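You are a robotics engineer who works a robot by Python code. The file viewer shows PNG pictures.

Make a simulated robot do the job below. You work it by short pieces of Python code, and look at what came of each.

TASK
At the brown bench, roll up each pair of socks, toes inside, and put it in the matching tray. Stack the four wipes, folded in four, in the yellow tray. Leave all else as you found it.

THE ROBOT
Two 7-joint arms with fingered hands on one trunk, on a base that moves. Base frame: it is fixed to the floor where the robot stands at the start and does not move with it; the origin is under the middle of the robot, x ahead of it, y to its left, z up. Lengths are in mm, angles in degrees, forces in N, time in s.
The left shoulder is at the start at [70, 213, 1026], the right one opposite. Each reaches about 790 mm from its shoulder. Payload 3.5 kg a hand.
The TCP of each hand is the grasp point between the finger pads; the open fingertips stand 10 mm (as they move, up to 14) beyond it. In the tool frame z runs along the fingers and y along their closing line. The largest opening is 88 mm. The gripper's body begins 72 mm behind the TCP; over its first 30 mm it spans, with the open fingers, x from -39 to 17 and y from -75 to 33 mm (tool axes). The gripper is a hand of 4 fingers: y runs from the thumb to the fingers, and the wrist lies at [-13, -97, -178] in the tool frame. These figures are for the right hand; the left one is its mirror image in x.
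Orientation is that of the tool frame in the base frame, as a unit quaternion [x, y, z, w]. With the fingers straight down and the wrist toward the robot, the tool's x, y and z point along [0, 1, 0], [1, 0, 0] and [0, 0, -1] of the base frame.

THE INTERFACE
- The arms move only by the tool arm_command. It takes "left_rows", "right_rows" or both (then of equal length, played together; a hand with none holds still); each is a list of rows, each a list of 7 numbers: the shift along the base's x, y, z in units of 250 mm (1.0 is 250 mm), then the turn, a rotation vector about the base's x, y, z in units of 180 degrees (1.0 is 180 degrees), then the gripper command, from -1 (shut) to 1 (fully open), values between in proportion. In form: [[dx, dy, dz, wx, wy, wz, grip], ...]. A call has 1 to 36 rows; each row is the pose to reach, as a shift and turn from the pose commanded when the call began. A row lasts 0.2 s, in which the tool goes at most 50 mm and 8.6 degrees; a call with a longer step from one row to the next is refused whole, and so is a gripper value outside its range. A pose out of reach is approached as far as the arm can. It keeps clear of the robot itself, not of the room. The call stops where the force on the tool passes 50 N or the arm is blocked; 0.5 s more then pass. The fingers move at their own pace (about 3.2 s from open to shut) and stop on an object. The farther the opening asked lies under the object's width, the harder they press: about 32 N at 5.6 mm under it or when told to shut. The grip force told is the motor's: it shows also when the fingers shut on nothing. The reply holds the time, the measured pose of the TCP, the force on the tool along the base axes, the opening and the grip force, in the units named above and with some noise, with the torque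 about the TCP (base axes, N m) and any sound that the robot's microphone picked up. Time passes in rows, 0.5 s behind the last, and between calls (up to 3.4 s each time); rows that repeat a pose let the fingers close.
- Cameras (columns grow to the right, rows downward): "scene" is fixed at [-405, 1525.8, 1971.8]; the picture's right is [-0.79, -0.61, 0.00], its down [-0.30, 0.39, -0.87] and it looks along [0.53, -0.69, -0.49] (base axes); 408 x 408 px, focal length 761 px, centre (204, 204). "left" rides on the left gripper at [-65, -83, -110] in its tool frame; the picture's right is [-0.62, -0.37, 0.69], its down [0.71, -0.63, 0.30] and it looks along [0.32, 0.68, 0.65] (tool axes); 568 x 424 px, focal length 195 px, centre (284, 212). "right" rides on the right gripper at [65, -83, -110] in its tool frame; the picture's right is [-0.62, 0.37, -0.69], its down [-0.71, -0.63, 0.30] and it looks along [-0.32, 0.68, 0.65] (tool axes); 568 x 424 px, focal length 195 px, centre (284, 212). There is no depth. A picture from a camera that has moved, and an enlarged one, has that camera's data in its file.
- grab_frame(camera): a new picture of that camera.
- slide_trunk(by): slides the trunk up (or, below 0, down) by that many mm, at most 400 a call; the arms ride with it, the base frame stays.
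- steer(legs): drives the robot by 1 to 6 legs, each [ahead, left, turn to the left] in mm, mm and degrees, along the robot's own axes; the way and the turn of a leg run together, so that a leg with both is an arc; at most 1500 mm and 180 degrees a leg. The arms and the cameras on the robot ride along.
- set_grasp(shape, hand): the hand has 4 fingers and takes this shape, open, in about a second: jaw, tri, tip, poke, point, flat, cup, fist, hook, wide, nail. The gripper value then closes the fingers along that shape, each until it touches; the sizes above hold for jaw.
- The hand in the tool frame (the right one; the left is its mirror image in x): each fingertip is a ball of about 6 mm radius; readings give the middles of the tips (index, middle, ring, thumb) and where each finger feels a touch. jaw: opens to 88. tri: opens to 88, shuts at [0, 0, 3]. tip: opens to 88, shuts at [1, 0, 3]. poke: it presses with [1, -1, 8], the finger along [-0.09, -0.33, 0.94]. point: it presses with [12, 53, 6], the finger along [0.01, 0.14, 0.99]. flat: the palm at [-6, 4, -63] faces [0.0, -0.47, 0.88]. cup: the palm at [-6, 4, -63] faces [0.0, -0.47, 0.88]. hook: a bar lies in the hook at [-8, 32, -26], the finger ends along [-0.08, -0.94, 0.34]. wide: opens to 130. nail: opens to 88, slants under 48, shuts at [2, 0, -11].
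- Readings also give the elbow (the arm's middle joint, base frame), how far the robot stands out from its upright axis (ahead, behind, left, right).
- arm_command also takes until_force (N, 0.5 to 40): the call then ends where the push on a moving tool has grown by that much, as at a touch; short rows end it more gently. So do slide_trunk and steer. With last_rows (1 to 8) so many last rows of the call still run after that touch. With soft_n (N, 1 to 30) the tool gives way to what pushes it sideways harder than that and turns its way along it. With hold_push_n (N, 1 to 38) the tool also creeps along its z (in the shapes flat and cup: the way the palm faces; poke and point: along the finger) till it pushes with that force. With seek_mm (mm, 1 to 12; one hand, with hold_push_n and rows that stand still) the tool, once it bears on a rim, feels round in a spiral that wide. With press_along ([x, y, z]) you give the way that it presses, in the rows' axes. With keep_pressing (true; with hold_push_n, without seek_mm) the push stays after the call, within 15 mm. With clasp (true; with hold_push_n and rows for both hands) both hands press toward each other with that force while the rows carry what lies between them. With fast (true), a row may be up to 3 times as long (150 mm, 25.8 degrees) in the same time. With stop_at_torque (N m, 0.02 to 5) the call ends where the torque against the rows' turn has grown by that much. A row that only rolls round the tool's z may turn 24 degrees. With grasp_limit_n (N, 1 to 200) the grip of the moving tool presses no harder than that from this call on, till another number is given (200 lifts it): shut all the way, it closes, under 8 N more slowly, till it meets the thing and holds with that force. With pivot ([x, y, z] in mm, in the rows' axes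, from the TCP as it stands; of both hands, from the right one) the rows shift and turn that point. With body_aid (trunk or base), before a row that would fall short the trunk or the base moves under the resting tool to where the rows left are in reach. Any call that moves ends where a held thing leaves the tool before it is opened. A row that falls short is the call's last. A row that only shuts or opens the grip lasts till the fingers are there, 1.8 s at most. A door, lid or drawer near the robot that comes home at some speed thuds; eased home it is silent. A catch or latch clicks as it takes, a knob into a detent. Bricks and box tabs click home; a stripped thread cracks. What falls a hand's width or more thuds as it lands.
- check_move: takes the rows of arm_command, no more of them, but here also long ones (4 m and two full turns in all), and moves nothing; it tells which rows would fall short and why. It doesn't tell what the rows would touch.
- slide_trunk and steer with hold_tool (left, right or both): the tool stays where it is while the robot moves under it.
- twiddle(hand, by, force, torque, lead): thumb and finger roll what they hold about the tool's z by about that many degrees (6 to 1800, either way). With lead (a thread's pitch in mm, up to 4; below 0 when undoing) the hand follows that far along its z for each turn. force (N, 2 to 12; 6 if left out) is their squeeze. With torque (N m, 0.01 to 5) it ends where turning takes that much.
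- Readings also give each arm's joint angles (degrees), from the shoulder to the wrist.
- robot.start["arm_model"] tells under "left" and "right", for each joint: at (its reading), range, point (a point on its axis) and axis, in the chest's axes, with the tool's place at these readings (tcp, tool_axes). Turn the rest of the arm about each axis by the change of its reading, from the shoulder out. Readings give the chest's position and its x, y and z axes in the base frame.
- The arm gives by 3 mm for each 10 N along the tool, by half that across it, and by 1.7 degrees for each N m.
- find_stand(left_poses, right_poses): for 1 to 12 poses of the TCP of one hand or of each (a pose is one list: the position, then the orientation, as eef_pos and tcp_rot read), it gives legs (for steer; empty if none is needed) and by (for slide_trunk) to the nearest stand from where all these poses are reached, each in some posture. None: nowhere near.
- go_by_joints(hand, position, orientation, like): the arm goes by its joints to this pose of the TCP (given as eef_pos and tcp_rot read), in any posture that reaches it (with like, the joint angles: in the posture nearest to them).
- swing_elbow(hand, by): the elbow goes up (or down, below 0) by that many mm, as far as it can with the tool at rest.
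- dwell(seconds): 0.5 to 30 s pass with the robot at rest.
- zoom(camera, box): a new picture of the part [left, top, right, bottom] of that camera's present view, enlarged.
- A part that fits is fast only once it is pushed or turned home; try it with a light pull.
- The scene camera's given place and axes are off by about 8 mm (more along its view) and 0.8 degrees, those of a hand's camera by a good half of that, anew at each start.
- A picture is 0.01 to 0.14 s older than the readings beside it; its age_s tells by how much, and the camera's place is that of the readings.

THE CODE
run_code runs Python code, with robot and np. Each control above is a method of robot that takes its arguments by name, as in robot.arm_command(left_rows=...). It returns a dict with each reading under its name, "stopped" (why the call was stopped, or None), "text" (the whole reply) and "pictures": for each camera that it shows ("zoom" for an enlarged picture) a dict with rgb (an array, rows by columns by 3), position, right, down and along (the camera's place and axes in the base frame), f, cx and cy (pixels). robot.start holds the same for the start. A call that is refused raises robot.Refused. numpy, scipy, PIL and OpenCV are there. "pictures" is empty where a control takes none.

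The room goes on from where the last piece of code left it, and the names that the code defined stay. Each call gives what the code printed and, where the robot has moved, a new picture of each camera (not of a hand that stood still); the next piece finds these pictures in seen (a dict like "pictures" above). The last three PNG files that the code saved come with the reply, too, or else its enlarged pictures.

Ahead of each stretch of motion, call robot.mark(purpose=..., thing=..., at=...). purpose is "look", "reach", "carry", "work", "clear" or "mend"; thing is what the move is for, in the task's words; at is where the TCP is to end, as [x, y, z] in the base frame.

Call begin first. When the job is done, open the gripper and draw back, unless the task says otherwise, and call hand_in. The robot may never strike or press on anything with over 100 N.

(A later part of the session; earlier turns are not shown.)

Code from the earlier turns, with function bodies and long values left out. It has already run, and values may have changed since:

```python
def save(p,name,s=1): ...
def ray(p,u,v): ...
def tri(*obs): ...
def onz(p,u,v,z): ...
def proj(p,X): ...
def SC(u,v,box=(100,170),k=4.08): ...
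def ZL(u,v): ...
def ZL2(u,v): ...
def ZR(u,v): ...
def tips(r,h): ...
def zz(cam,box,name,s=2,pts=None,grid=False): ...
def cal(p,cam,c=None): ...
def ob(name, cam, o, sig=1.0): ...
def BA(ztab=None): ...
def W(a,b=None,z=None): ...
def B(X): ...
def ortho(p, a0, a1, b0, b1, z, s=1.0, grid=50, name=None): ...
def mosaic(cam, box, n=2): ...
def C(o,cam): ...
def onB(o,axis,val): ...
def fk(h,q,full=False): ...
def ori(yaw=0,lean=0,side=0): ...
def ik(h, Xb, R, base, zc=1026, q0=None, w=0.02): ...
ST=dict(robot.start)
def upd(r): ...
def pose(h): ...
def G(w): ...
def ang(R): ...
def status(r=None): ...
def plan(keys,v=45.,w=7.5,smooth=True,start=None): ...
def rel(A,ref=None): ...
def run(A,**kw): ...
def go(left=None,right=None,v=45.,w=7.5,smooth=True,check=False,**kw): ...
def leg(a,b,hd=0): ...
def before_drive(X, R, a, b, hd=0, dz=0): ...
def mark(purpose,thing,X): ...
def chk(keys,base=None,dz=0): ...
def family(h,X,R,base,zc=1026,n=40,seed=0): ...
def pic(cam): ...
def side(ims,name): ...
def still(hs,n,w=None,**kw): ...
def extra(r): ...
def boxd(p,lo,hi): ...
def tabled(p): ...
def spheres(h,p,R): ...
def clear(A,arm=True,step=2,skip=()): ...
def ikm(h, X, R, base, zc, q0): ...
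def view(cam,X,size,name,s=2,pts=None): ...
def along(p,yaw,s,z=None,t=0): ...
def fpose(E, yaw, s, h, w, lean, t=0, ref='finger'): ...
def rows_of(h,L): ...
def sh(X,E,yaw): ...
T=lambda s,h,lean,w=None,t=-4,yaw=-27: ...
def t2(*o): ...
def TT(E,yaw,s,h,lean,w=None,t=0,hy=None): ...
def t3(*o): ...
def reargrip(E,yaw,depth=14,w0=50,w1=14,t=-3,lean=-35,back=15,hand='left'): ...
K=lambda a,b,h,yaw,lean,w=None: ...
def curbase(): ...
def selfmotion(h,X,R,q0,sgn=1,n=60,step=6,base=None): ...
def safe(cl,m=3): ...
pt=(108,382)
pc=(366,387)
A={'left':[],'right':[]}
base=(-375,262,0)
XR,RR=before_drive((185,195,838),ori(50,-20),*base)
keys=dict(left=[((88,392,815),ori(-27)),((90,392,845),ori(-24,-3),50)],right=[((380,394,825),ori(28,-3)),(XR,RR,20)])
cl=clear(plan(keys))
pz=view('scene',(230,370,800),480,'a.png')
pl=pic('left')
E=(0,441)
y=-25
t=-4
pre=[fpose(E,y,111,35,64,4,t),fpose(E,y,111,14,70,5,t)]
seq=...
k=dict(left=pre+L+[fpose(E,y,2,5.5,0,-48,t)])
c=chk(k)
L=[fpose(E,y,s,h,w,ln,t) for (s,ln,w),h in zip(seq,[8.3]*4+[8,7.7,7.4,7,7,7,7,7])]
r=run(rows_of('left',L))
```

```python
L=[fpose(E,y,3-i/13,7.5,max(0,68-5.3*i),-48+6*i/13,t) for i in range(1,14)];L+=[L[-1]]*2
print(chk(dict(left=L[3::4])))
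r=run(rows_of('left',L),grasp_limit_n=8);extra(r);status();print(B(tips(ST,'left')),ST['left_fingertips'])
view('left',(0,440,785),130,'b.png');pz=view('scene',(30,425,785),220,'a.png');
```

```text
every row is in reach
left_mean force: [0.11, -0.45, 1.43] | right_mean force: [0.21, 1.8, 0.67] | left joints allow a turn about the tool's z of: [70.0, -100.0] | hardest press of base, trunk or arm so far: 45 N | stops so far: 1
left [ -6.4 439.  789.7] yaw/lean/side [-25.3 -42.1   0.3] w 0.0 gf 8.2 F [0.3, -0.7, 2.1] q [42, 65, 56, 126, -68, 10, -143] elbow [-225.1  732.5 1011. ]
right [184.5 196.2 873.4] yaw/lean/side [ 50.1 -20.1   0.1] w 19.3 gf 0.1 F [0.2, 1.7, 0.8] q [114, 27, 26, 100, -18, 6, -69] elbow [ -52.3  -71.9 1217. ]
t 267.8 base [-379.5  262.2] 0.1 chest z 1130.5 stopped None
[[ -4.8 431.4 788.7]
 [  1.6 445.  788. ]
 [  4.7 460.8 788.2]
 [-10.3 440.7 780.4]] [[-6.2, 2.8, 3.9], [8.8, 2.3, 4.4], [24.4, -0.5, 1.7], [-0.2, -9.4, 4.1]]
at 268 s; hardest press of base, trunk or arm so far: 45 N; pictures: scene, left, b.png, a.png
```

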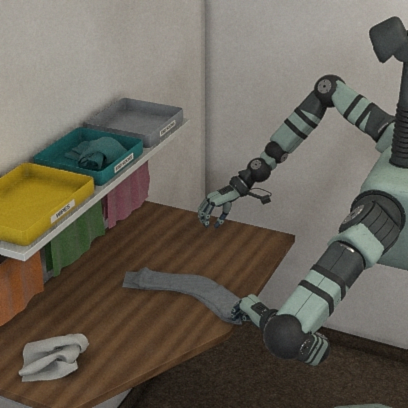

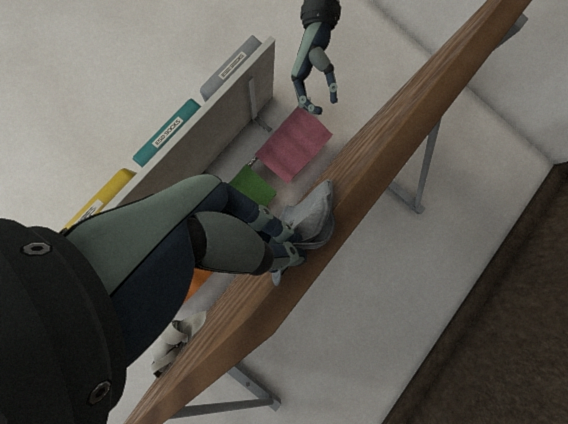

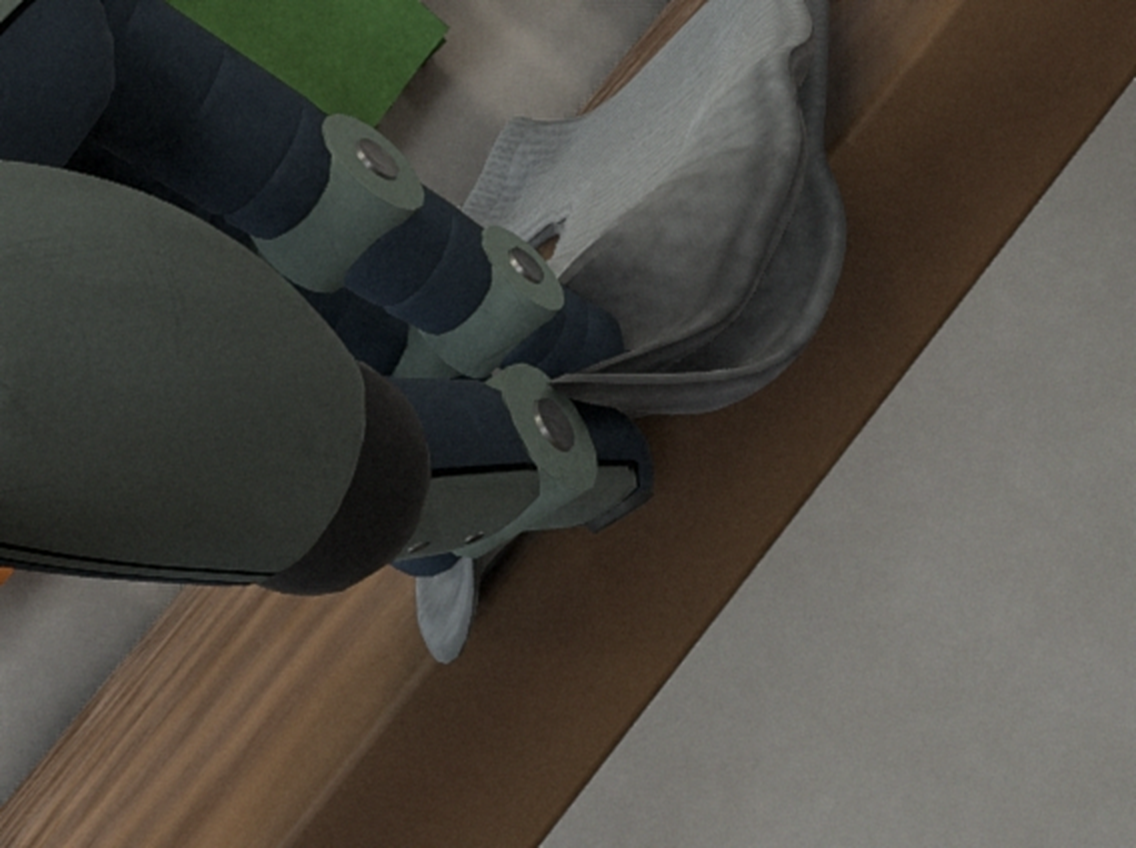

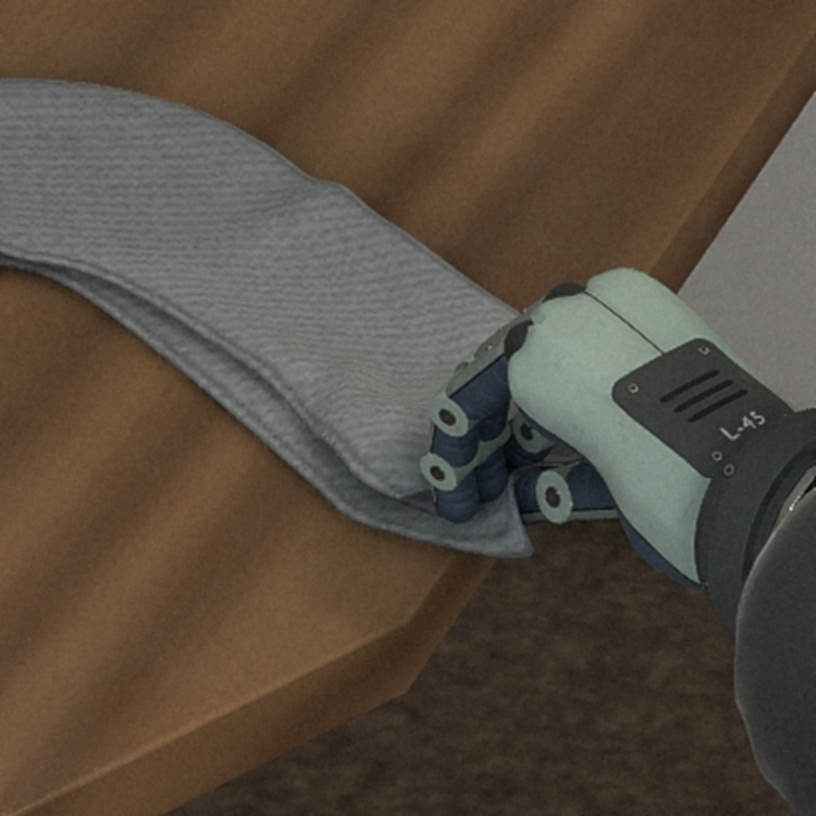

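```python
keys=dict(left=[TT(E,y,-2,24,-32,t=t),TT(E,y,15,44,-8,t=t),TT(E,y,46,54,24,t=t),TT(E,y,76,46,48,t=t),TT(E,y,93,31,60,t=t)])
A=plan(keys,v=16);c=robot.check_move(**rel(A))['text'].split('\n')[0];print(c,clear(A))
if c=='every row is in reach':
    mark('work','grey socks',keys['left'][-1][0]);r=run(A);extra(r);status()
    pr=view('right',(70,410,800),190,'c.png');pz=view('scene',(70,410,800),220,'a.png')
```

```text
every row is in reach {'left': {'table': (24, 'knuckle', 13)}}
left joints allow a turn about the tool's z of: [30.0, -30.0] | hardest press of base, trunk or arm so far: 45 N | stops so far: 1
left [ 82.6 397.8 811.8] yaw/lean/side [-24.   60.2   0.9] w 0.0 gf 8.1 F [-0.1, -1.5, -0.4] q [96, -9, 31, 48, 70, -55, -64] elbow [ -20.2  417.  1139.1]
right [184.8 195.6 873. ] yaw/lean/side [ 50.1 -20.1   0.1] w 19.3 gf 0.0 F [0.3, 1.8, 0.7] q [114, 27, 26, 100, -18, 7, -69] elbow [ -52.5  -71.5 1217.7]
t 272.0 base [-379.5  262.2] 0.1 chest z 1131.2 stopped None
at 272 s; hardest press of base, trunk or arm so far: 45 N; pictures: scene, left, c.png, a.png
```

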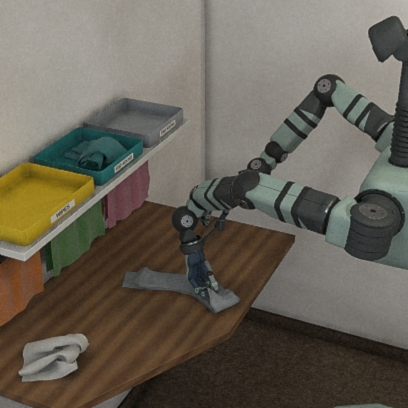

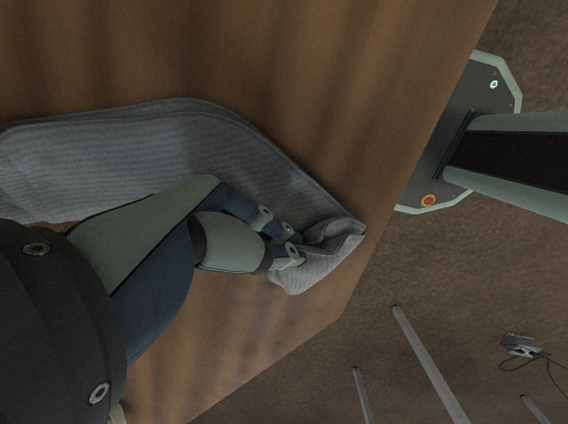

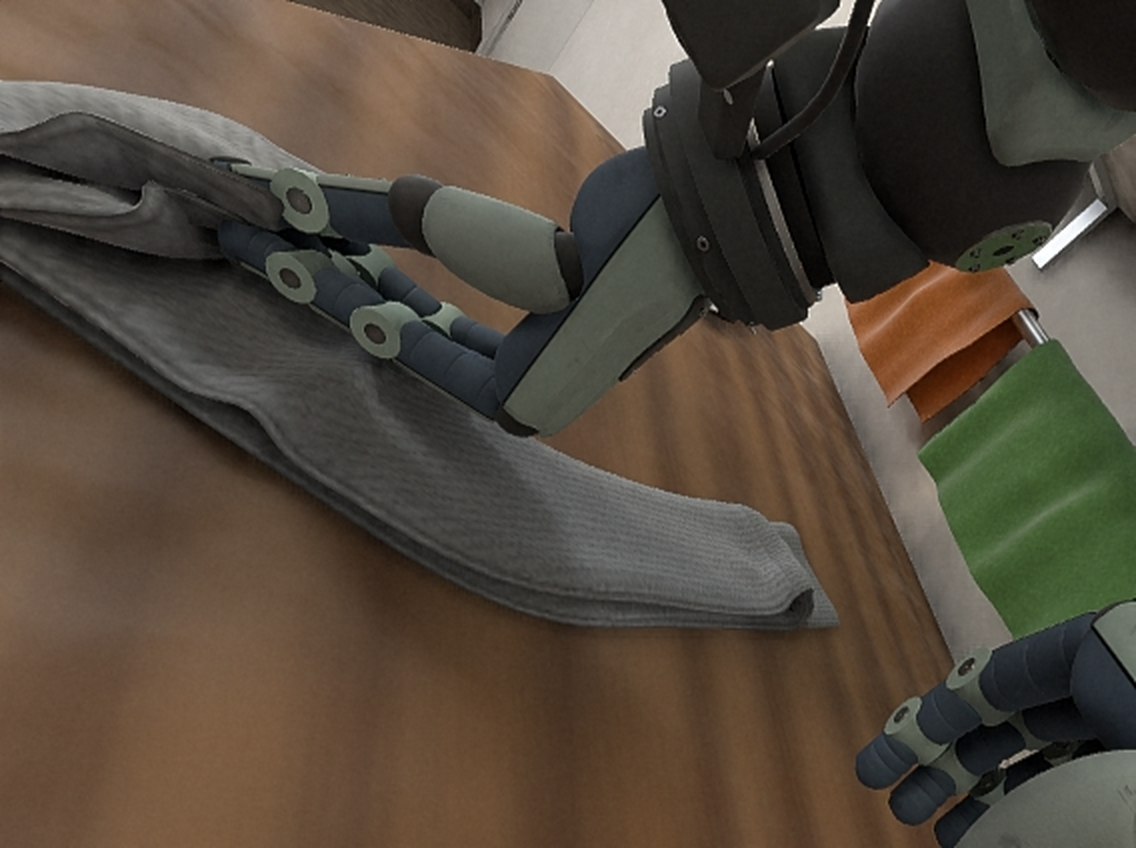

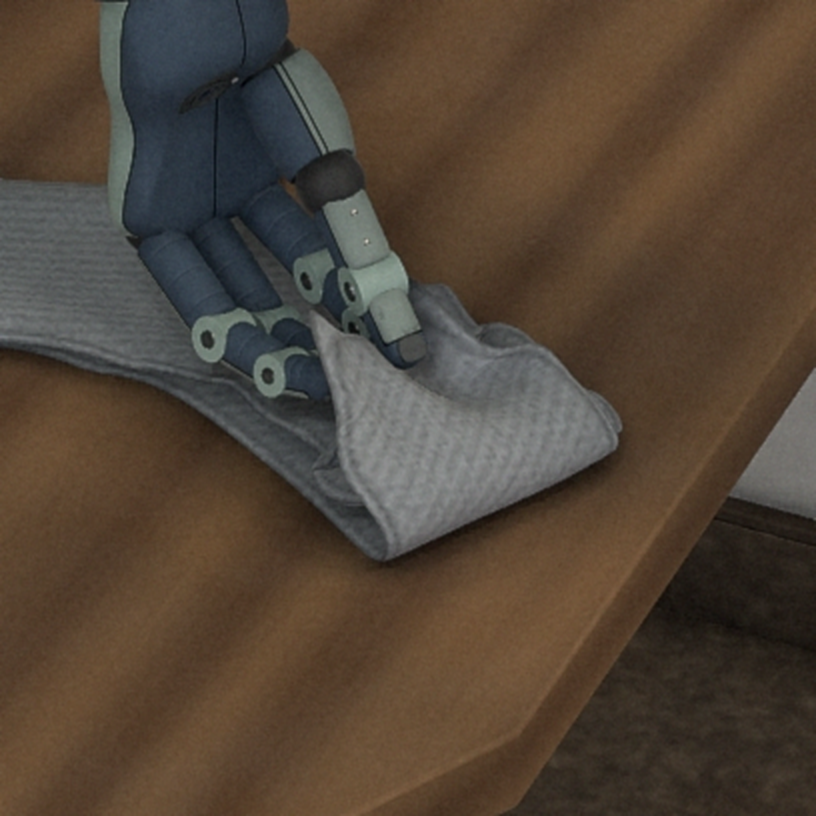

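```python
k0=[TT(E,y,96,24,58,t=t)]
out=[TT(E,y,98,25,56,14,t=t),TT(E,y,130,31,50,18,t=t),TT(E,y,122,72,33,28,t=t),TT(E,y,60,68,-10,44,t=t),TT(E,y,42,48,-35,48,t=t)]
k=dict(left=k0+out);c=chk(k);print(c,clear(plan(k,v=20)))
if c=='every row is in reach':
    go(left=k0,v=8);mark('reach','grey socks',out[-1][0]);r=go(left=out,v=[6,15,30,40,30]);extra(r);status()
    pr=view('right',(70,410,800),170,'c.png');pz=view('scene',(70,410,800),200,'a.png');pl=view('left',(60,412,795),140,'b.png')
```

```text
every row is in reach {'left': {'table': (26, 'knuckle', 0)}}
left joints allow a turn about the tool's z of: [150.0, -30.0] | hardest press of base, trunk or arm so far: 45 N | stops so far: 1
left [ 36.4 419.4 832. ] yaw/lean/side [-25.  -34.8  -0.2] w 46.3 gf 0.1 F [0.3, -0.2, -0.2] q [62, 67, 54, 134, -53, 29, -135] elbow [-198.3  737.5 1051. ]
right [184.9 196.7 872.9] yaw/lean/side [ 50.1 -20.1   0.1] w 19.3 gf 0.1 F [0.2, 1.9, 0.6] q [114, 27, 26, 100, -18, 6, -69] elbow [ -52.5  -71.5 1217.7]
t 277.2 base [-379.5  262.2] 0.1 chest z 1131.3 stopped None
at 277 s; hardest press of base, trunk or arm so far: 45 N; pictures: scene, left, c.png, a.png, b.png
```

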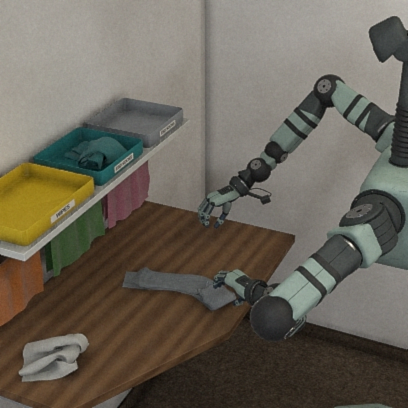

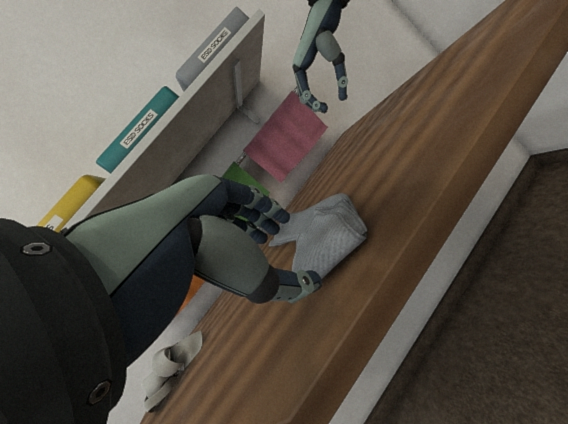

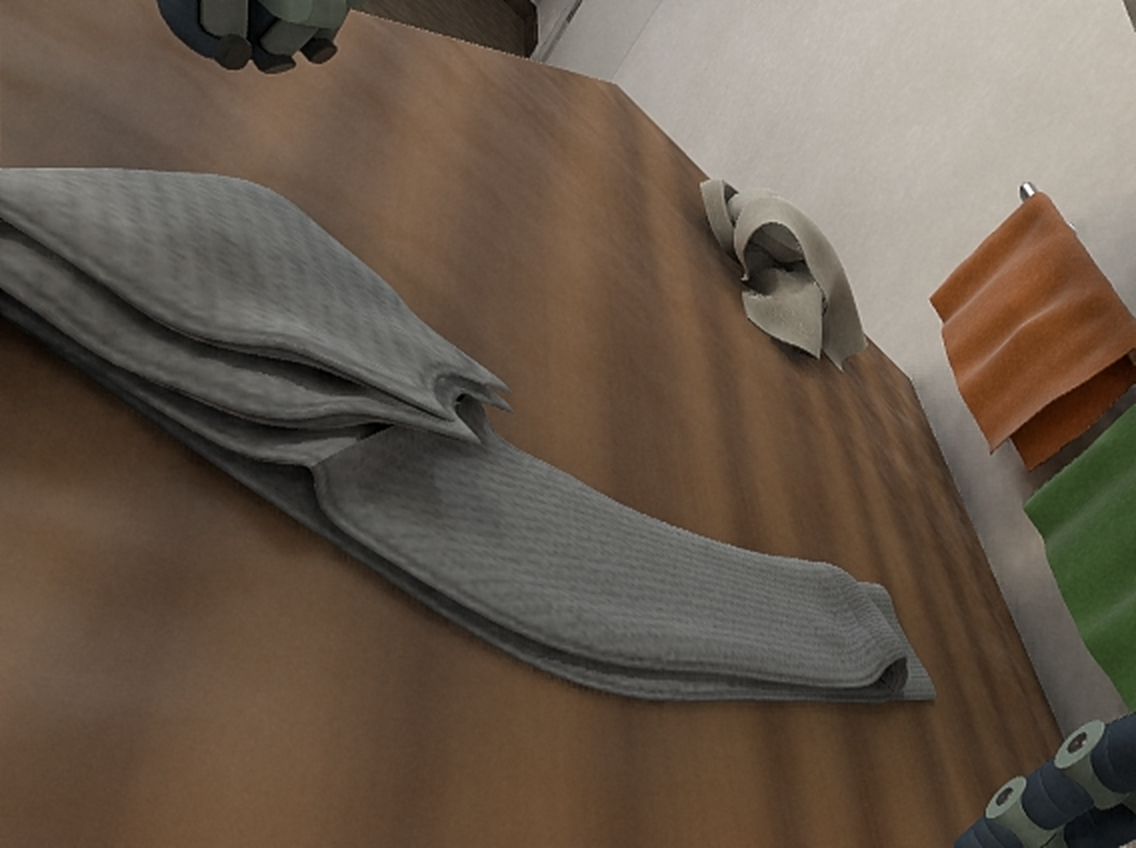

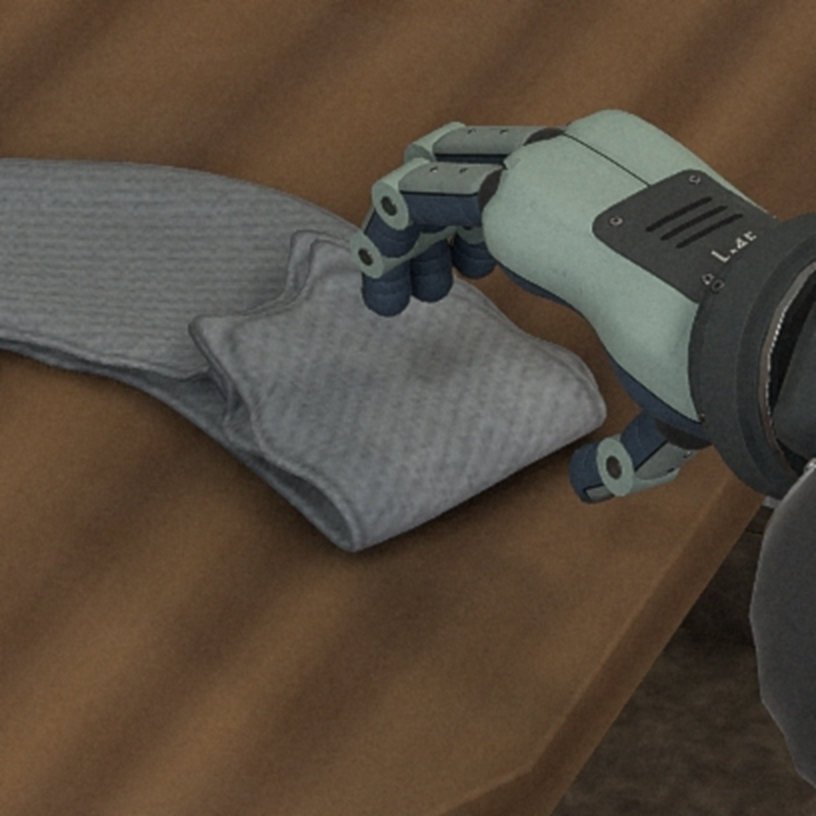

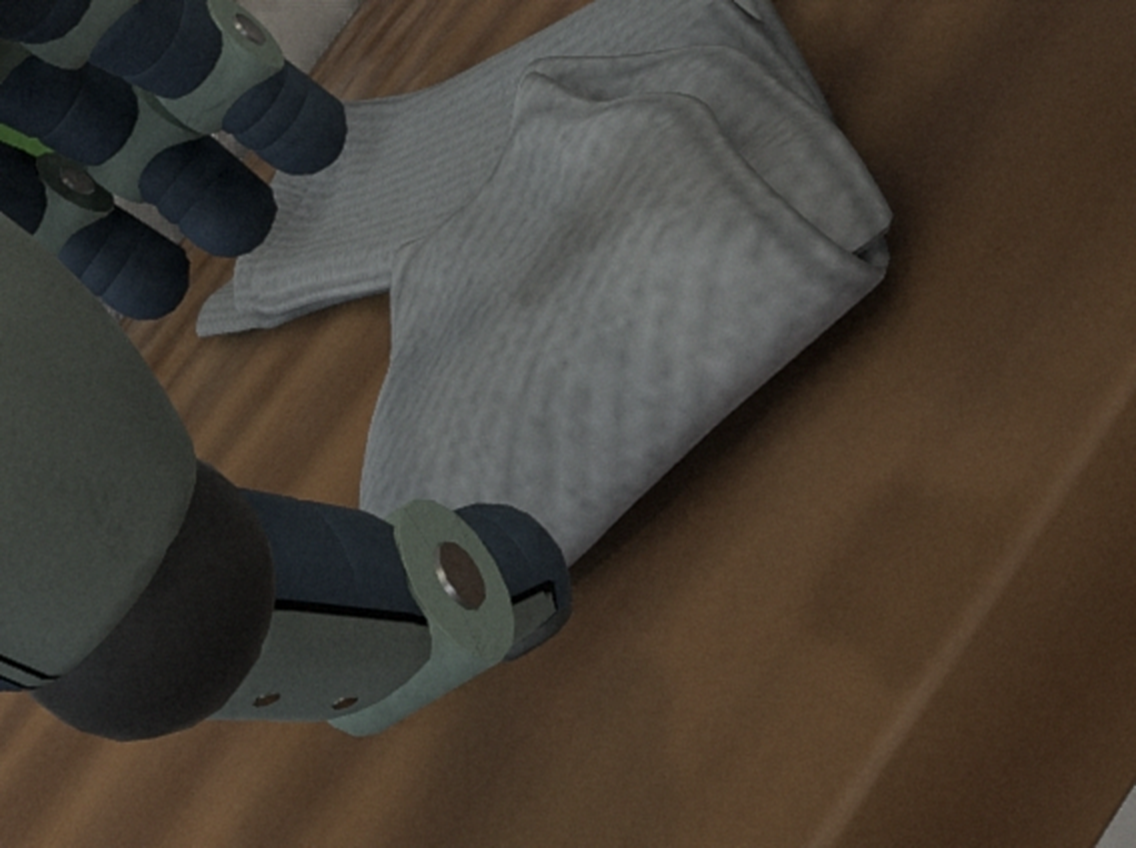

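```python
a1=t3((pz,606,412),(pl,888,262));a2=onB((pz,355/2,549/2),2,790);print(a1,a2,t3((pz,190,322),(pr,510,392)),t3((pl,525,75),(pr,478,440)))
E2=tuple((a1[0][:2]+a2[:2])/2);y2=-np.degrees(np.arctan2(a2[0]-a1[0][0],a2[1]-a1[0][1]));print(E2,y2)
pz=mosaic('scene',[110,240,260,340]);ortho(pz,0,380,300,520,786,2,grid=20,name='b.png');
```

```text
(array([ 32.6, 376.5, 789. ]), [0.4, 0.4]) [ 65.6 453.1 790. ] (array([130.6, 404.8, 804. ]), [2.1, 2.1]) (array([119.7, 366.1, 809.4]), [1.3, 1.3])
(np.float64(49.099999999999994), np.float64(414.8)) -23.30683178194378
at 277 s; hardest press of base, trunk or arm so far: 45 N; pictures: b.png
```

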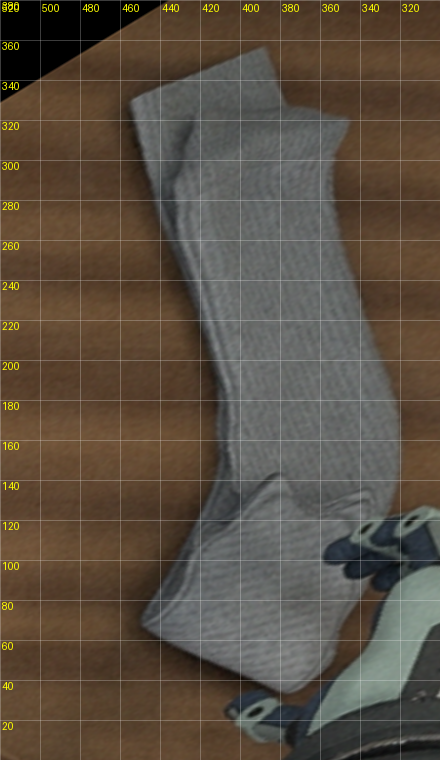

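```python
y=-23;t=-4
fl=[TT(E2,y,6,24,-34,t=t),TT(E2,y,3,38,-28,t=t),TT(E2,y,20,50,-8,t=t),TT(E2,y,46,54,20,t=t),TT(E2,y,78,46,47,t=t+1,hy=-20),TT(E2,y,97,31,60,t=t+2,hy=-18)]
def allok(keys,v=16):
    A=plan(keys,v=v);n=len(next(iter(A.values())));st=max(1,int(np.ceil(n/36)))
    c=robot.check_move(**rel({h:L[st-1::st] for h,L in A.items()}))['text'];c=' | '.join(l for l in c.split('\n') if 'fingertips at' not in l)
    cl=clear(A);ok=(c=='every row is in reach') and safe(cl)
    if not ok: print('NOT OK',c,cl)
    return ok
mark('work','grey socks',fl[-1][0])
r=reargrip(E2,y,depth=12,w0=44,w1=9,t=t)
if allok(dict(left=fl)):
    r=go(left=fl,v=16);extra(r);status()
pr=view('right',(110,385,800),170,'c.png');pz=view('scene',(120,390,800),220,'a.png');pl=pic('left')
side([ortho(p,0,340,300,500,790,2,grid=20) for p in (pz,pl)],'b.png')
```

```text
width 9.2 7.8 [ 65.4 404.3 796. ]
left joints allow a turn about the tool's z of: [10.0, -40.0] | hardest press of base, trunk or arm so far: 45 N | stops so far: 1
left [138.8 373.  813.7] yaw/lean/side [-17.9  60.2   0.5] w 8.8 gf 8.0 F [-0.1, -1.5, -0.2] q [84, -17, -2, 17, 32, -90, -33] elbow [ -32.1  392.2 1073. ]
right [184.5 195.2 873.3] yaw/lean/side [ 50.1 -20.1   0.1] w 19.3 gf 0.0 F [0.1, 1.8, 0.5] q [114, 27, 26, 100, -18, 7, -69] elbow [ -53.4  -71.5 1218. ]
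t 284.9 base [-379.5  262.2] 0.1 chest z 1131.0 stopped None
at 285 s; hardest press of base, trunk or arm so far: 45 N; pictures: scene, left, c.png, a.png, b.png
```

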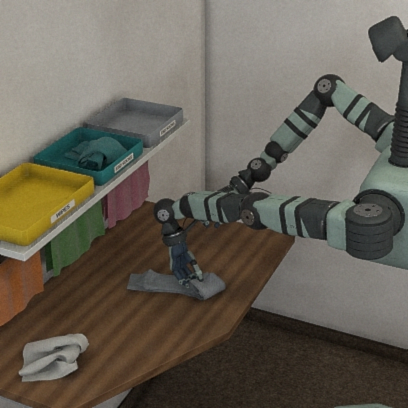

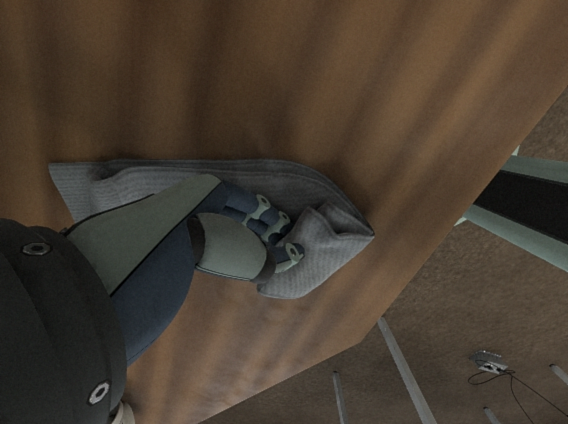

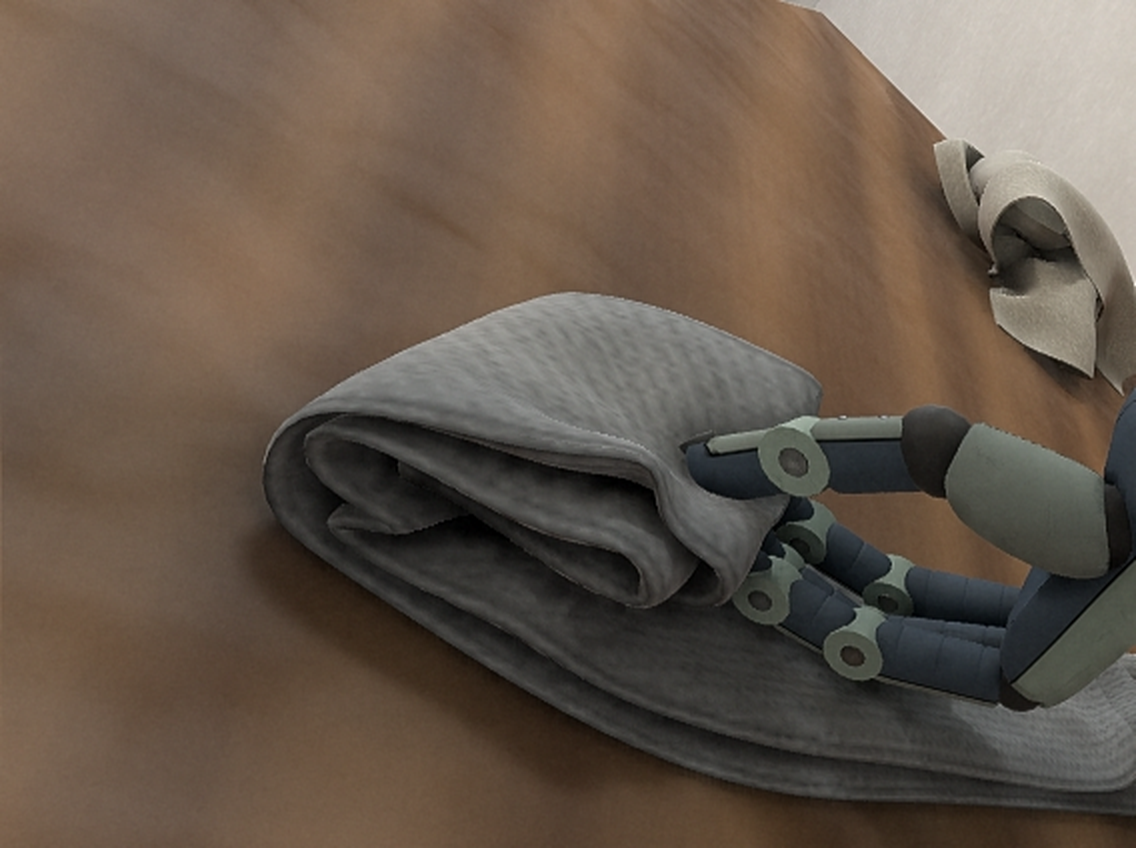

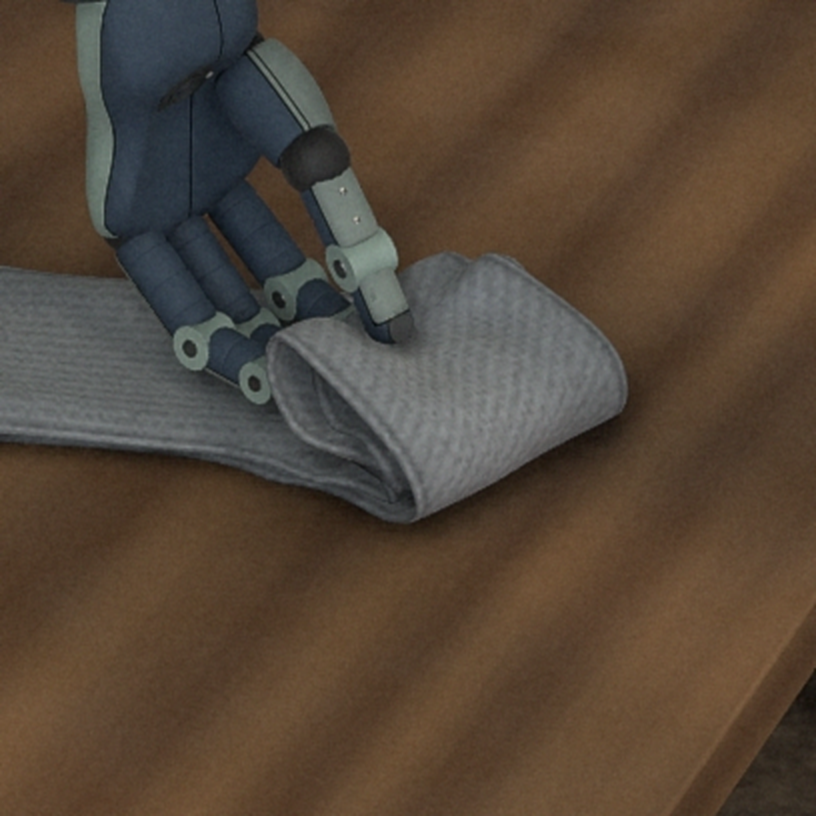

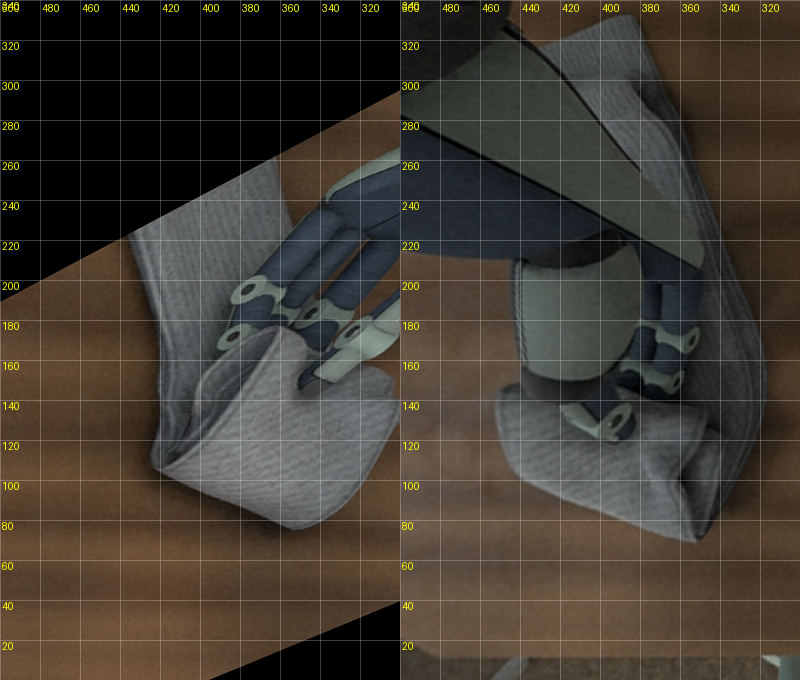

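```python
Ec=(139,373);E3=(90,388)
out=[TT(Ec,-18,0,28,57,20),TT(Ec,-18,32,34,46,24),TT(Ec,-18,22,80,28,34),TT(E3,-23,18,76,-10,50),TT(E3,-23,4,54,-35,56,t=-3)]
v=[6,15,30,40,30]
if allok(dict(left=out),v):
    mark('reach','grey socks',out[-1][0]);r=go(left=out,v=v);extra(r);status()
    pr=view('right',(115,380,800),150,'c.png');pz=view('scene',(130,385,800),220,'a.png');pl=view('left',(105,382,795),150,'b.png')
```

```text
left joints allow a turn about the tool's z of: [160.0, -30.0] | hardest press of base, trunk or arm so far: 45 N | stops so far: 1
left [ 91.3 386.7 837.5] yaw/lean/side [-23.1 -34.9  -0.1] w 56.2 gf 0.0 F [0.2, -0.2, -0.3] q [64, 58, 63, 127, -44, 39, -126] elbow [-157.   712.3 1041. ]
right [184.8 196.4 873.4] yaw/lean/side [ 50.1 -20.1   0.1] w 19.3 gf 0.1 F [0.1, 1.7, 0.5] q [114, 27, 26, 100, -18, 6, -69] elbow [ -52.5  -71.8 1218. ]
t 288.3 base [-379.5  262.2] 0.1 chest z 1130.9 stopped None
at 288 s; hardest press of base, trunk or arm so far: 45 N; pictures: scene, left, c.png, a.png, b.png
```

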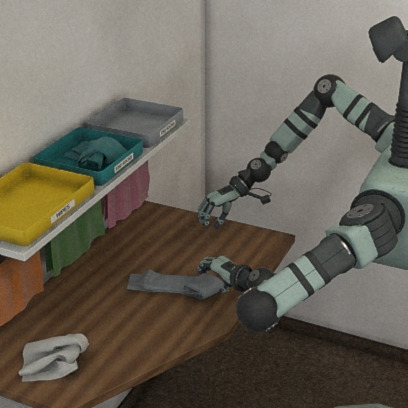

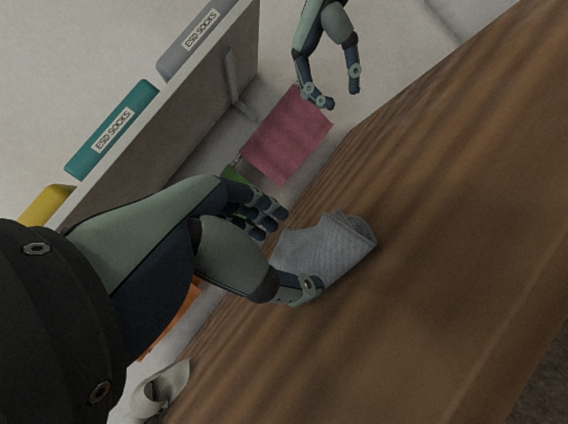

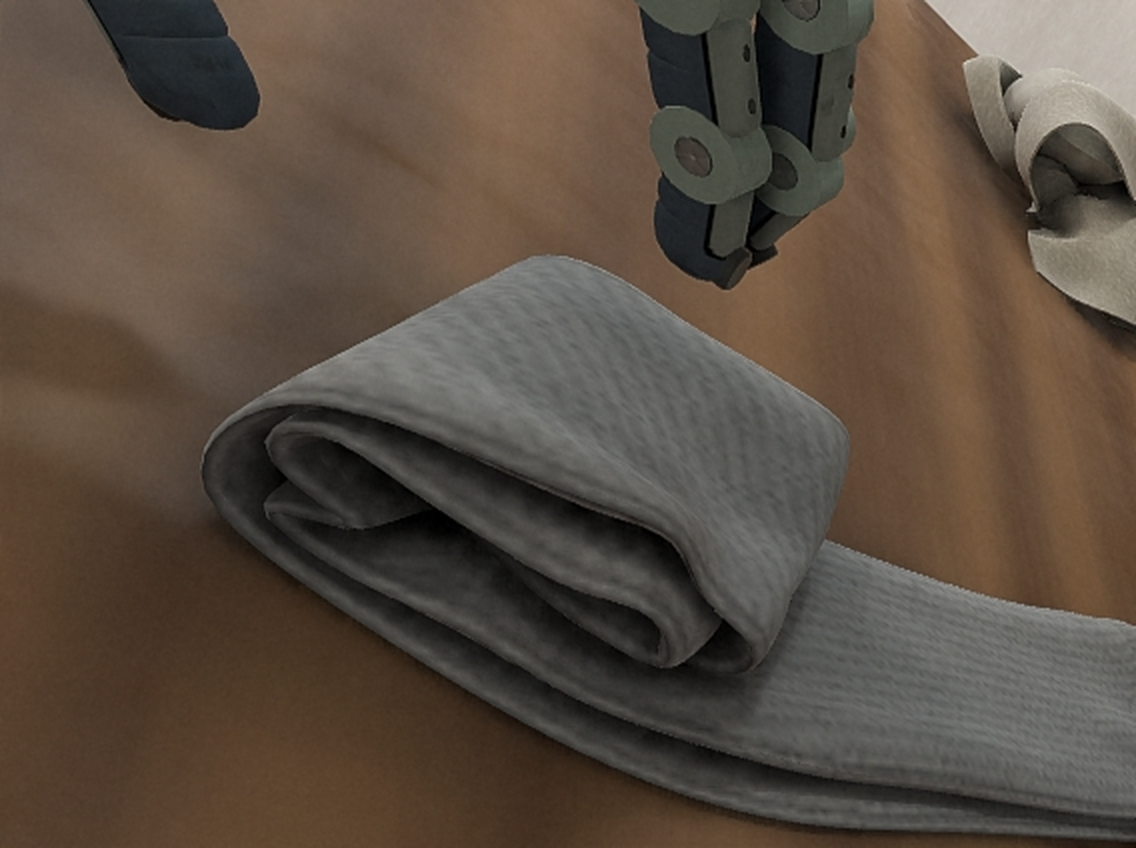

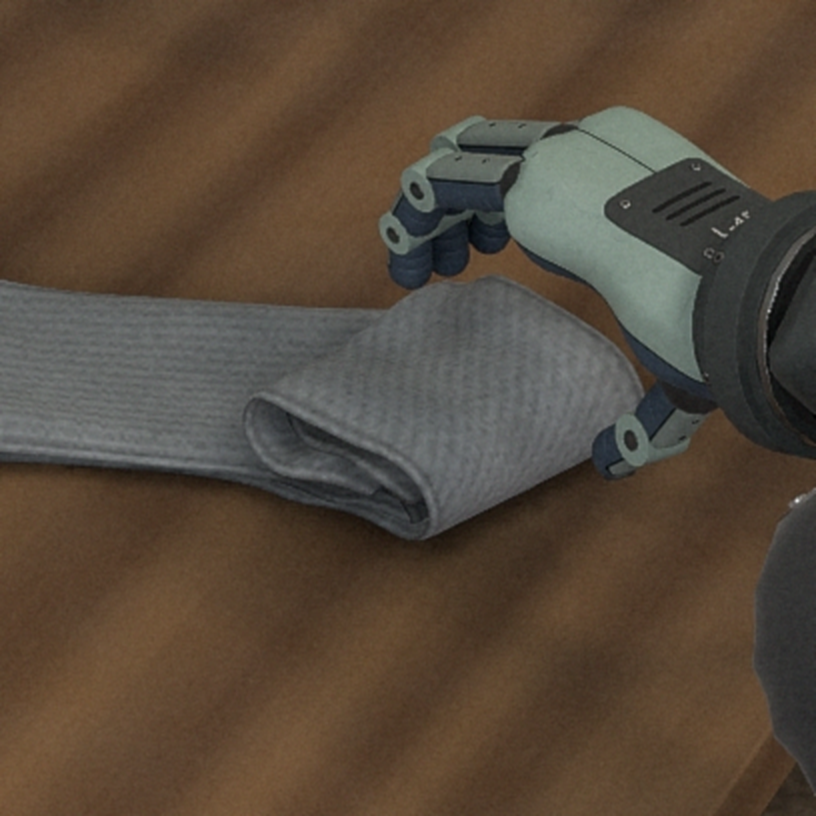

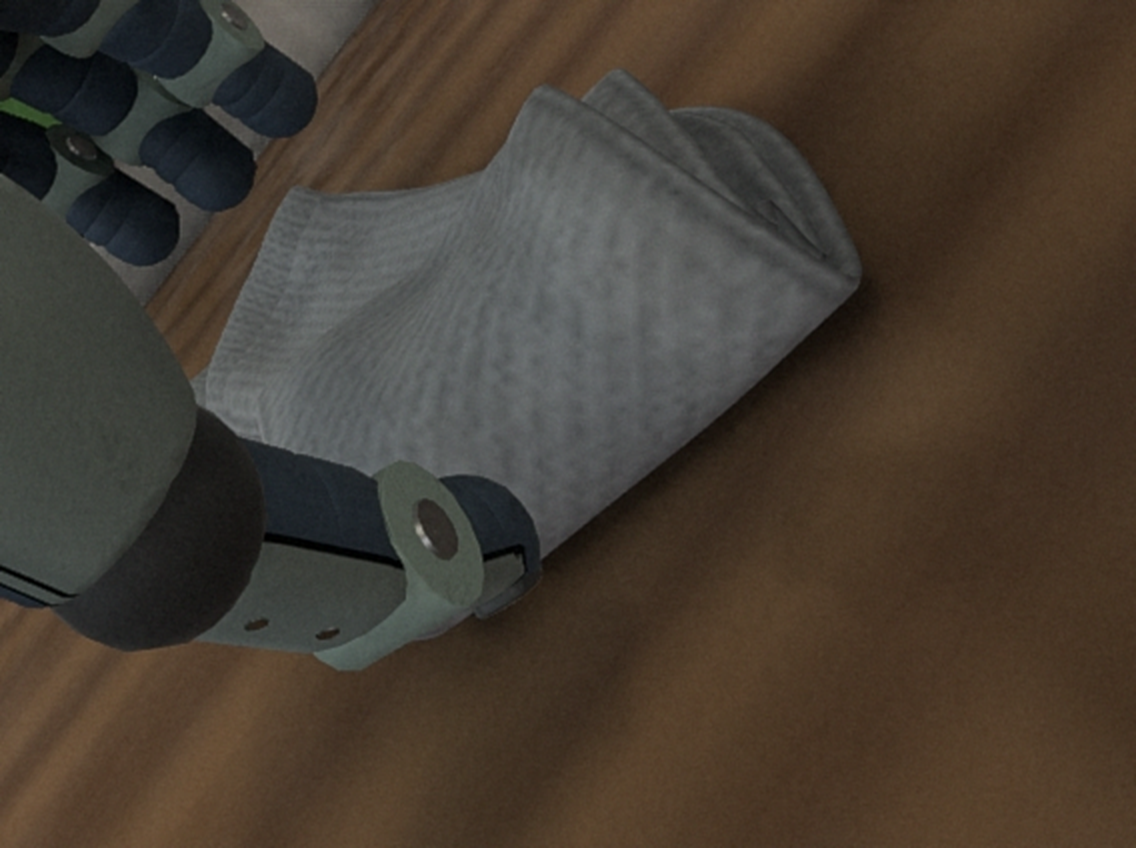

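```python
a1=t3((pr,203,470),(pl,861,275));a2=onB((pz,422/2,538/2),2,790);print(a1,a2,'front',t3((pr,848,440),(pz,248,405)),t3((pr,755,668),(pl,545,88)))
E3=tuple((a1[0][:2]+a2[:2])/2);y=-np.degrees(np.arctan2(a2[0]-a1[0][0],a2[1]-a1[0][1]));print(E3,y)
fl=[K(88,378,22,-22,-32),K(62,372,40,-16,-20),K(68,368,51,-8,-5),K(90,368,55,0,18),K(122,373,50,8,45),K(146,381,36,13,60)]
mark('work','grey socks',fl[-1][0])
r=reargrip(E3,y,depth=16,w0=54,w1=14,t=-3)
if allok(dict(left=fl+[K(176,388,40,13,48)])):
    r=go(left=fl,v=16);extra(r);status()
pr=view('right',(125,380,800),170,'c.png');pz=view('scene',(150,390,800),260,'a.png');pl=pic('left')
side([ortho(p,0,320,300,500,788,2,grid=20) for p in (pz,pl)],'b.png')
```

```text
(array([ 78. , 344.8, 789.3]), [1.4, 1.4]) [110.  421.9 790. ] front (array([163.6, 413.5, 810. ]), [1.7, 1.7]) (array([145.2, 334.8, 808.9]), [5.6, 5.6])
(np.float64(94.0), np.float64(383.35)) -22.54066884175967
width 15.1 8.0 [116.4 370.7 799. ]
left joints allow a turn about the tool's z of: [50.0, -20.0] | hardest press of base, trunk or arm so far: 45 N | stops so far: 1
left [146.2 380.7 817.5] yaw/lean/side [12.9 60.  -0.2] w 13.3 gf 8.0 F [0.3, -1.3, -0.4] q [87, -9, 12, 22, 42, -85, -18] elbow [ -21.3  425.4 1088.9]
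right [184.8 195.6 873.1] yaw/lean/side [ 50.1 -20.1   0.1] w 19.3 gf 0.2 F [0.3, 1.4, 0.8] q [114, 27, 26, 100, -18, 7, -70] elbow [ -52.7  -72.7 1218. ]
t 297.7 base [-379.5  262.1] 0.1 chest z 1132.0 stopped None
at 298 s; hardest press of base, trunk or arm so far: 45 N; pictures: scene, left, c.png, a.png, b.png
```

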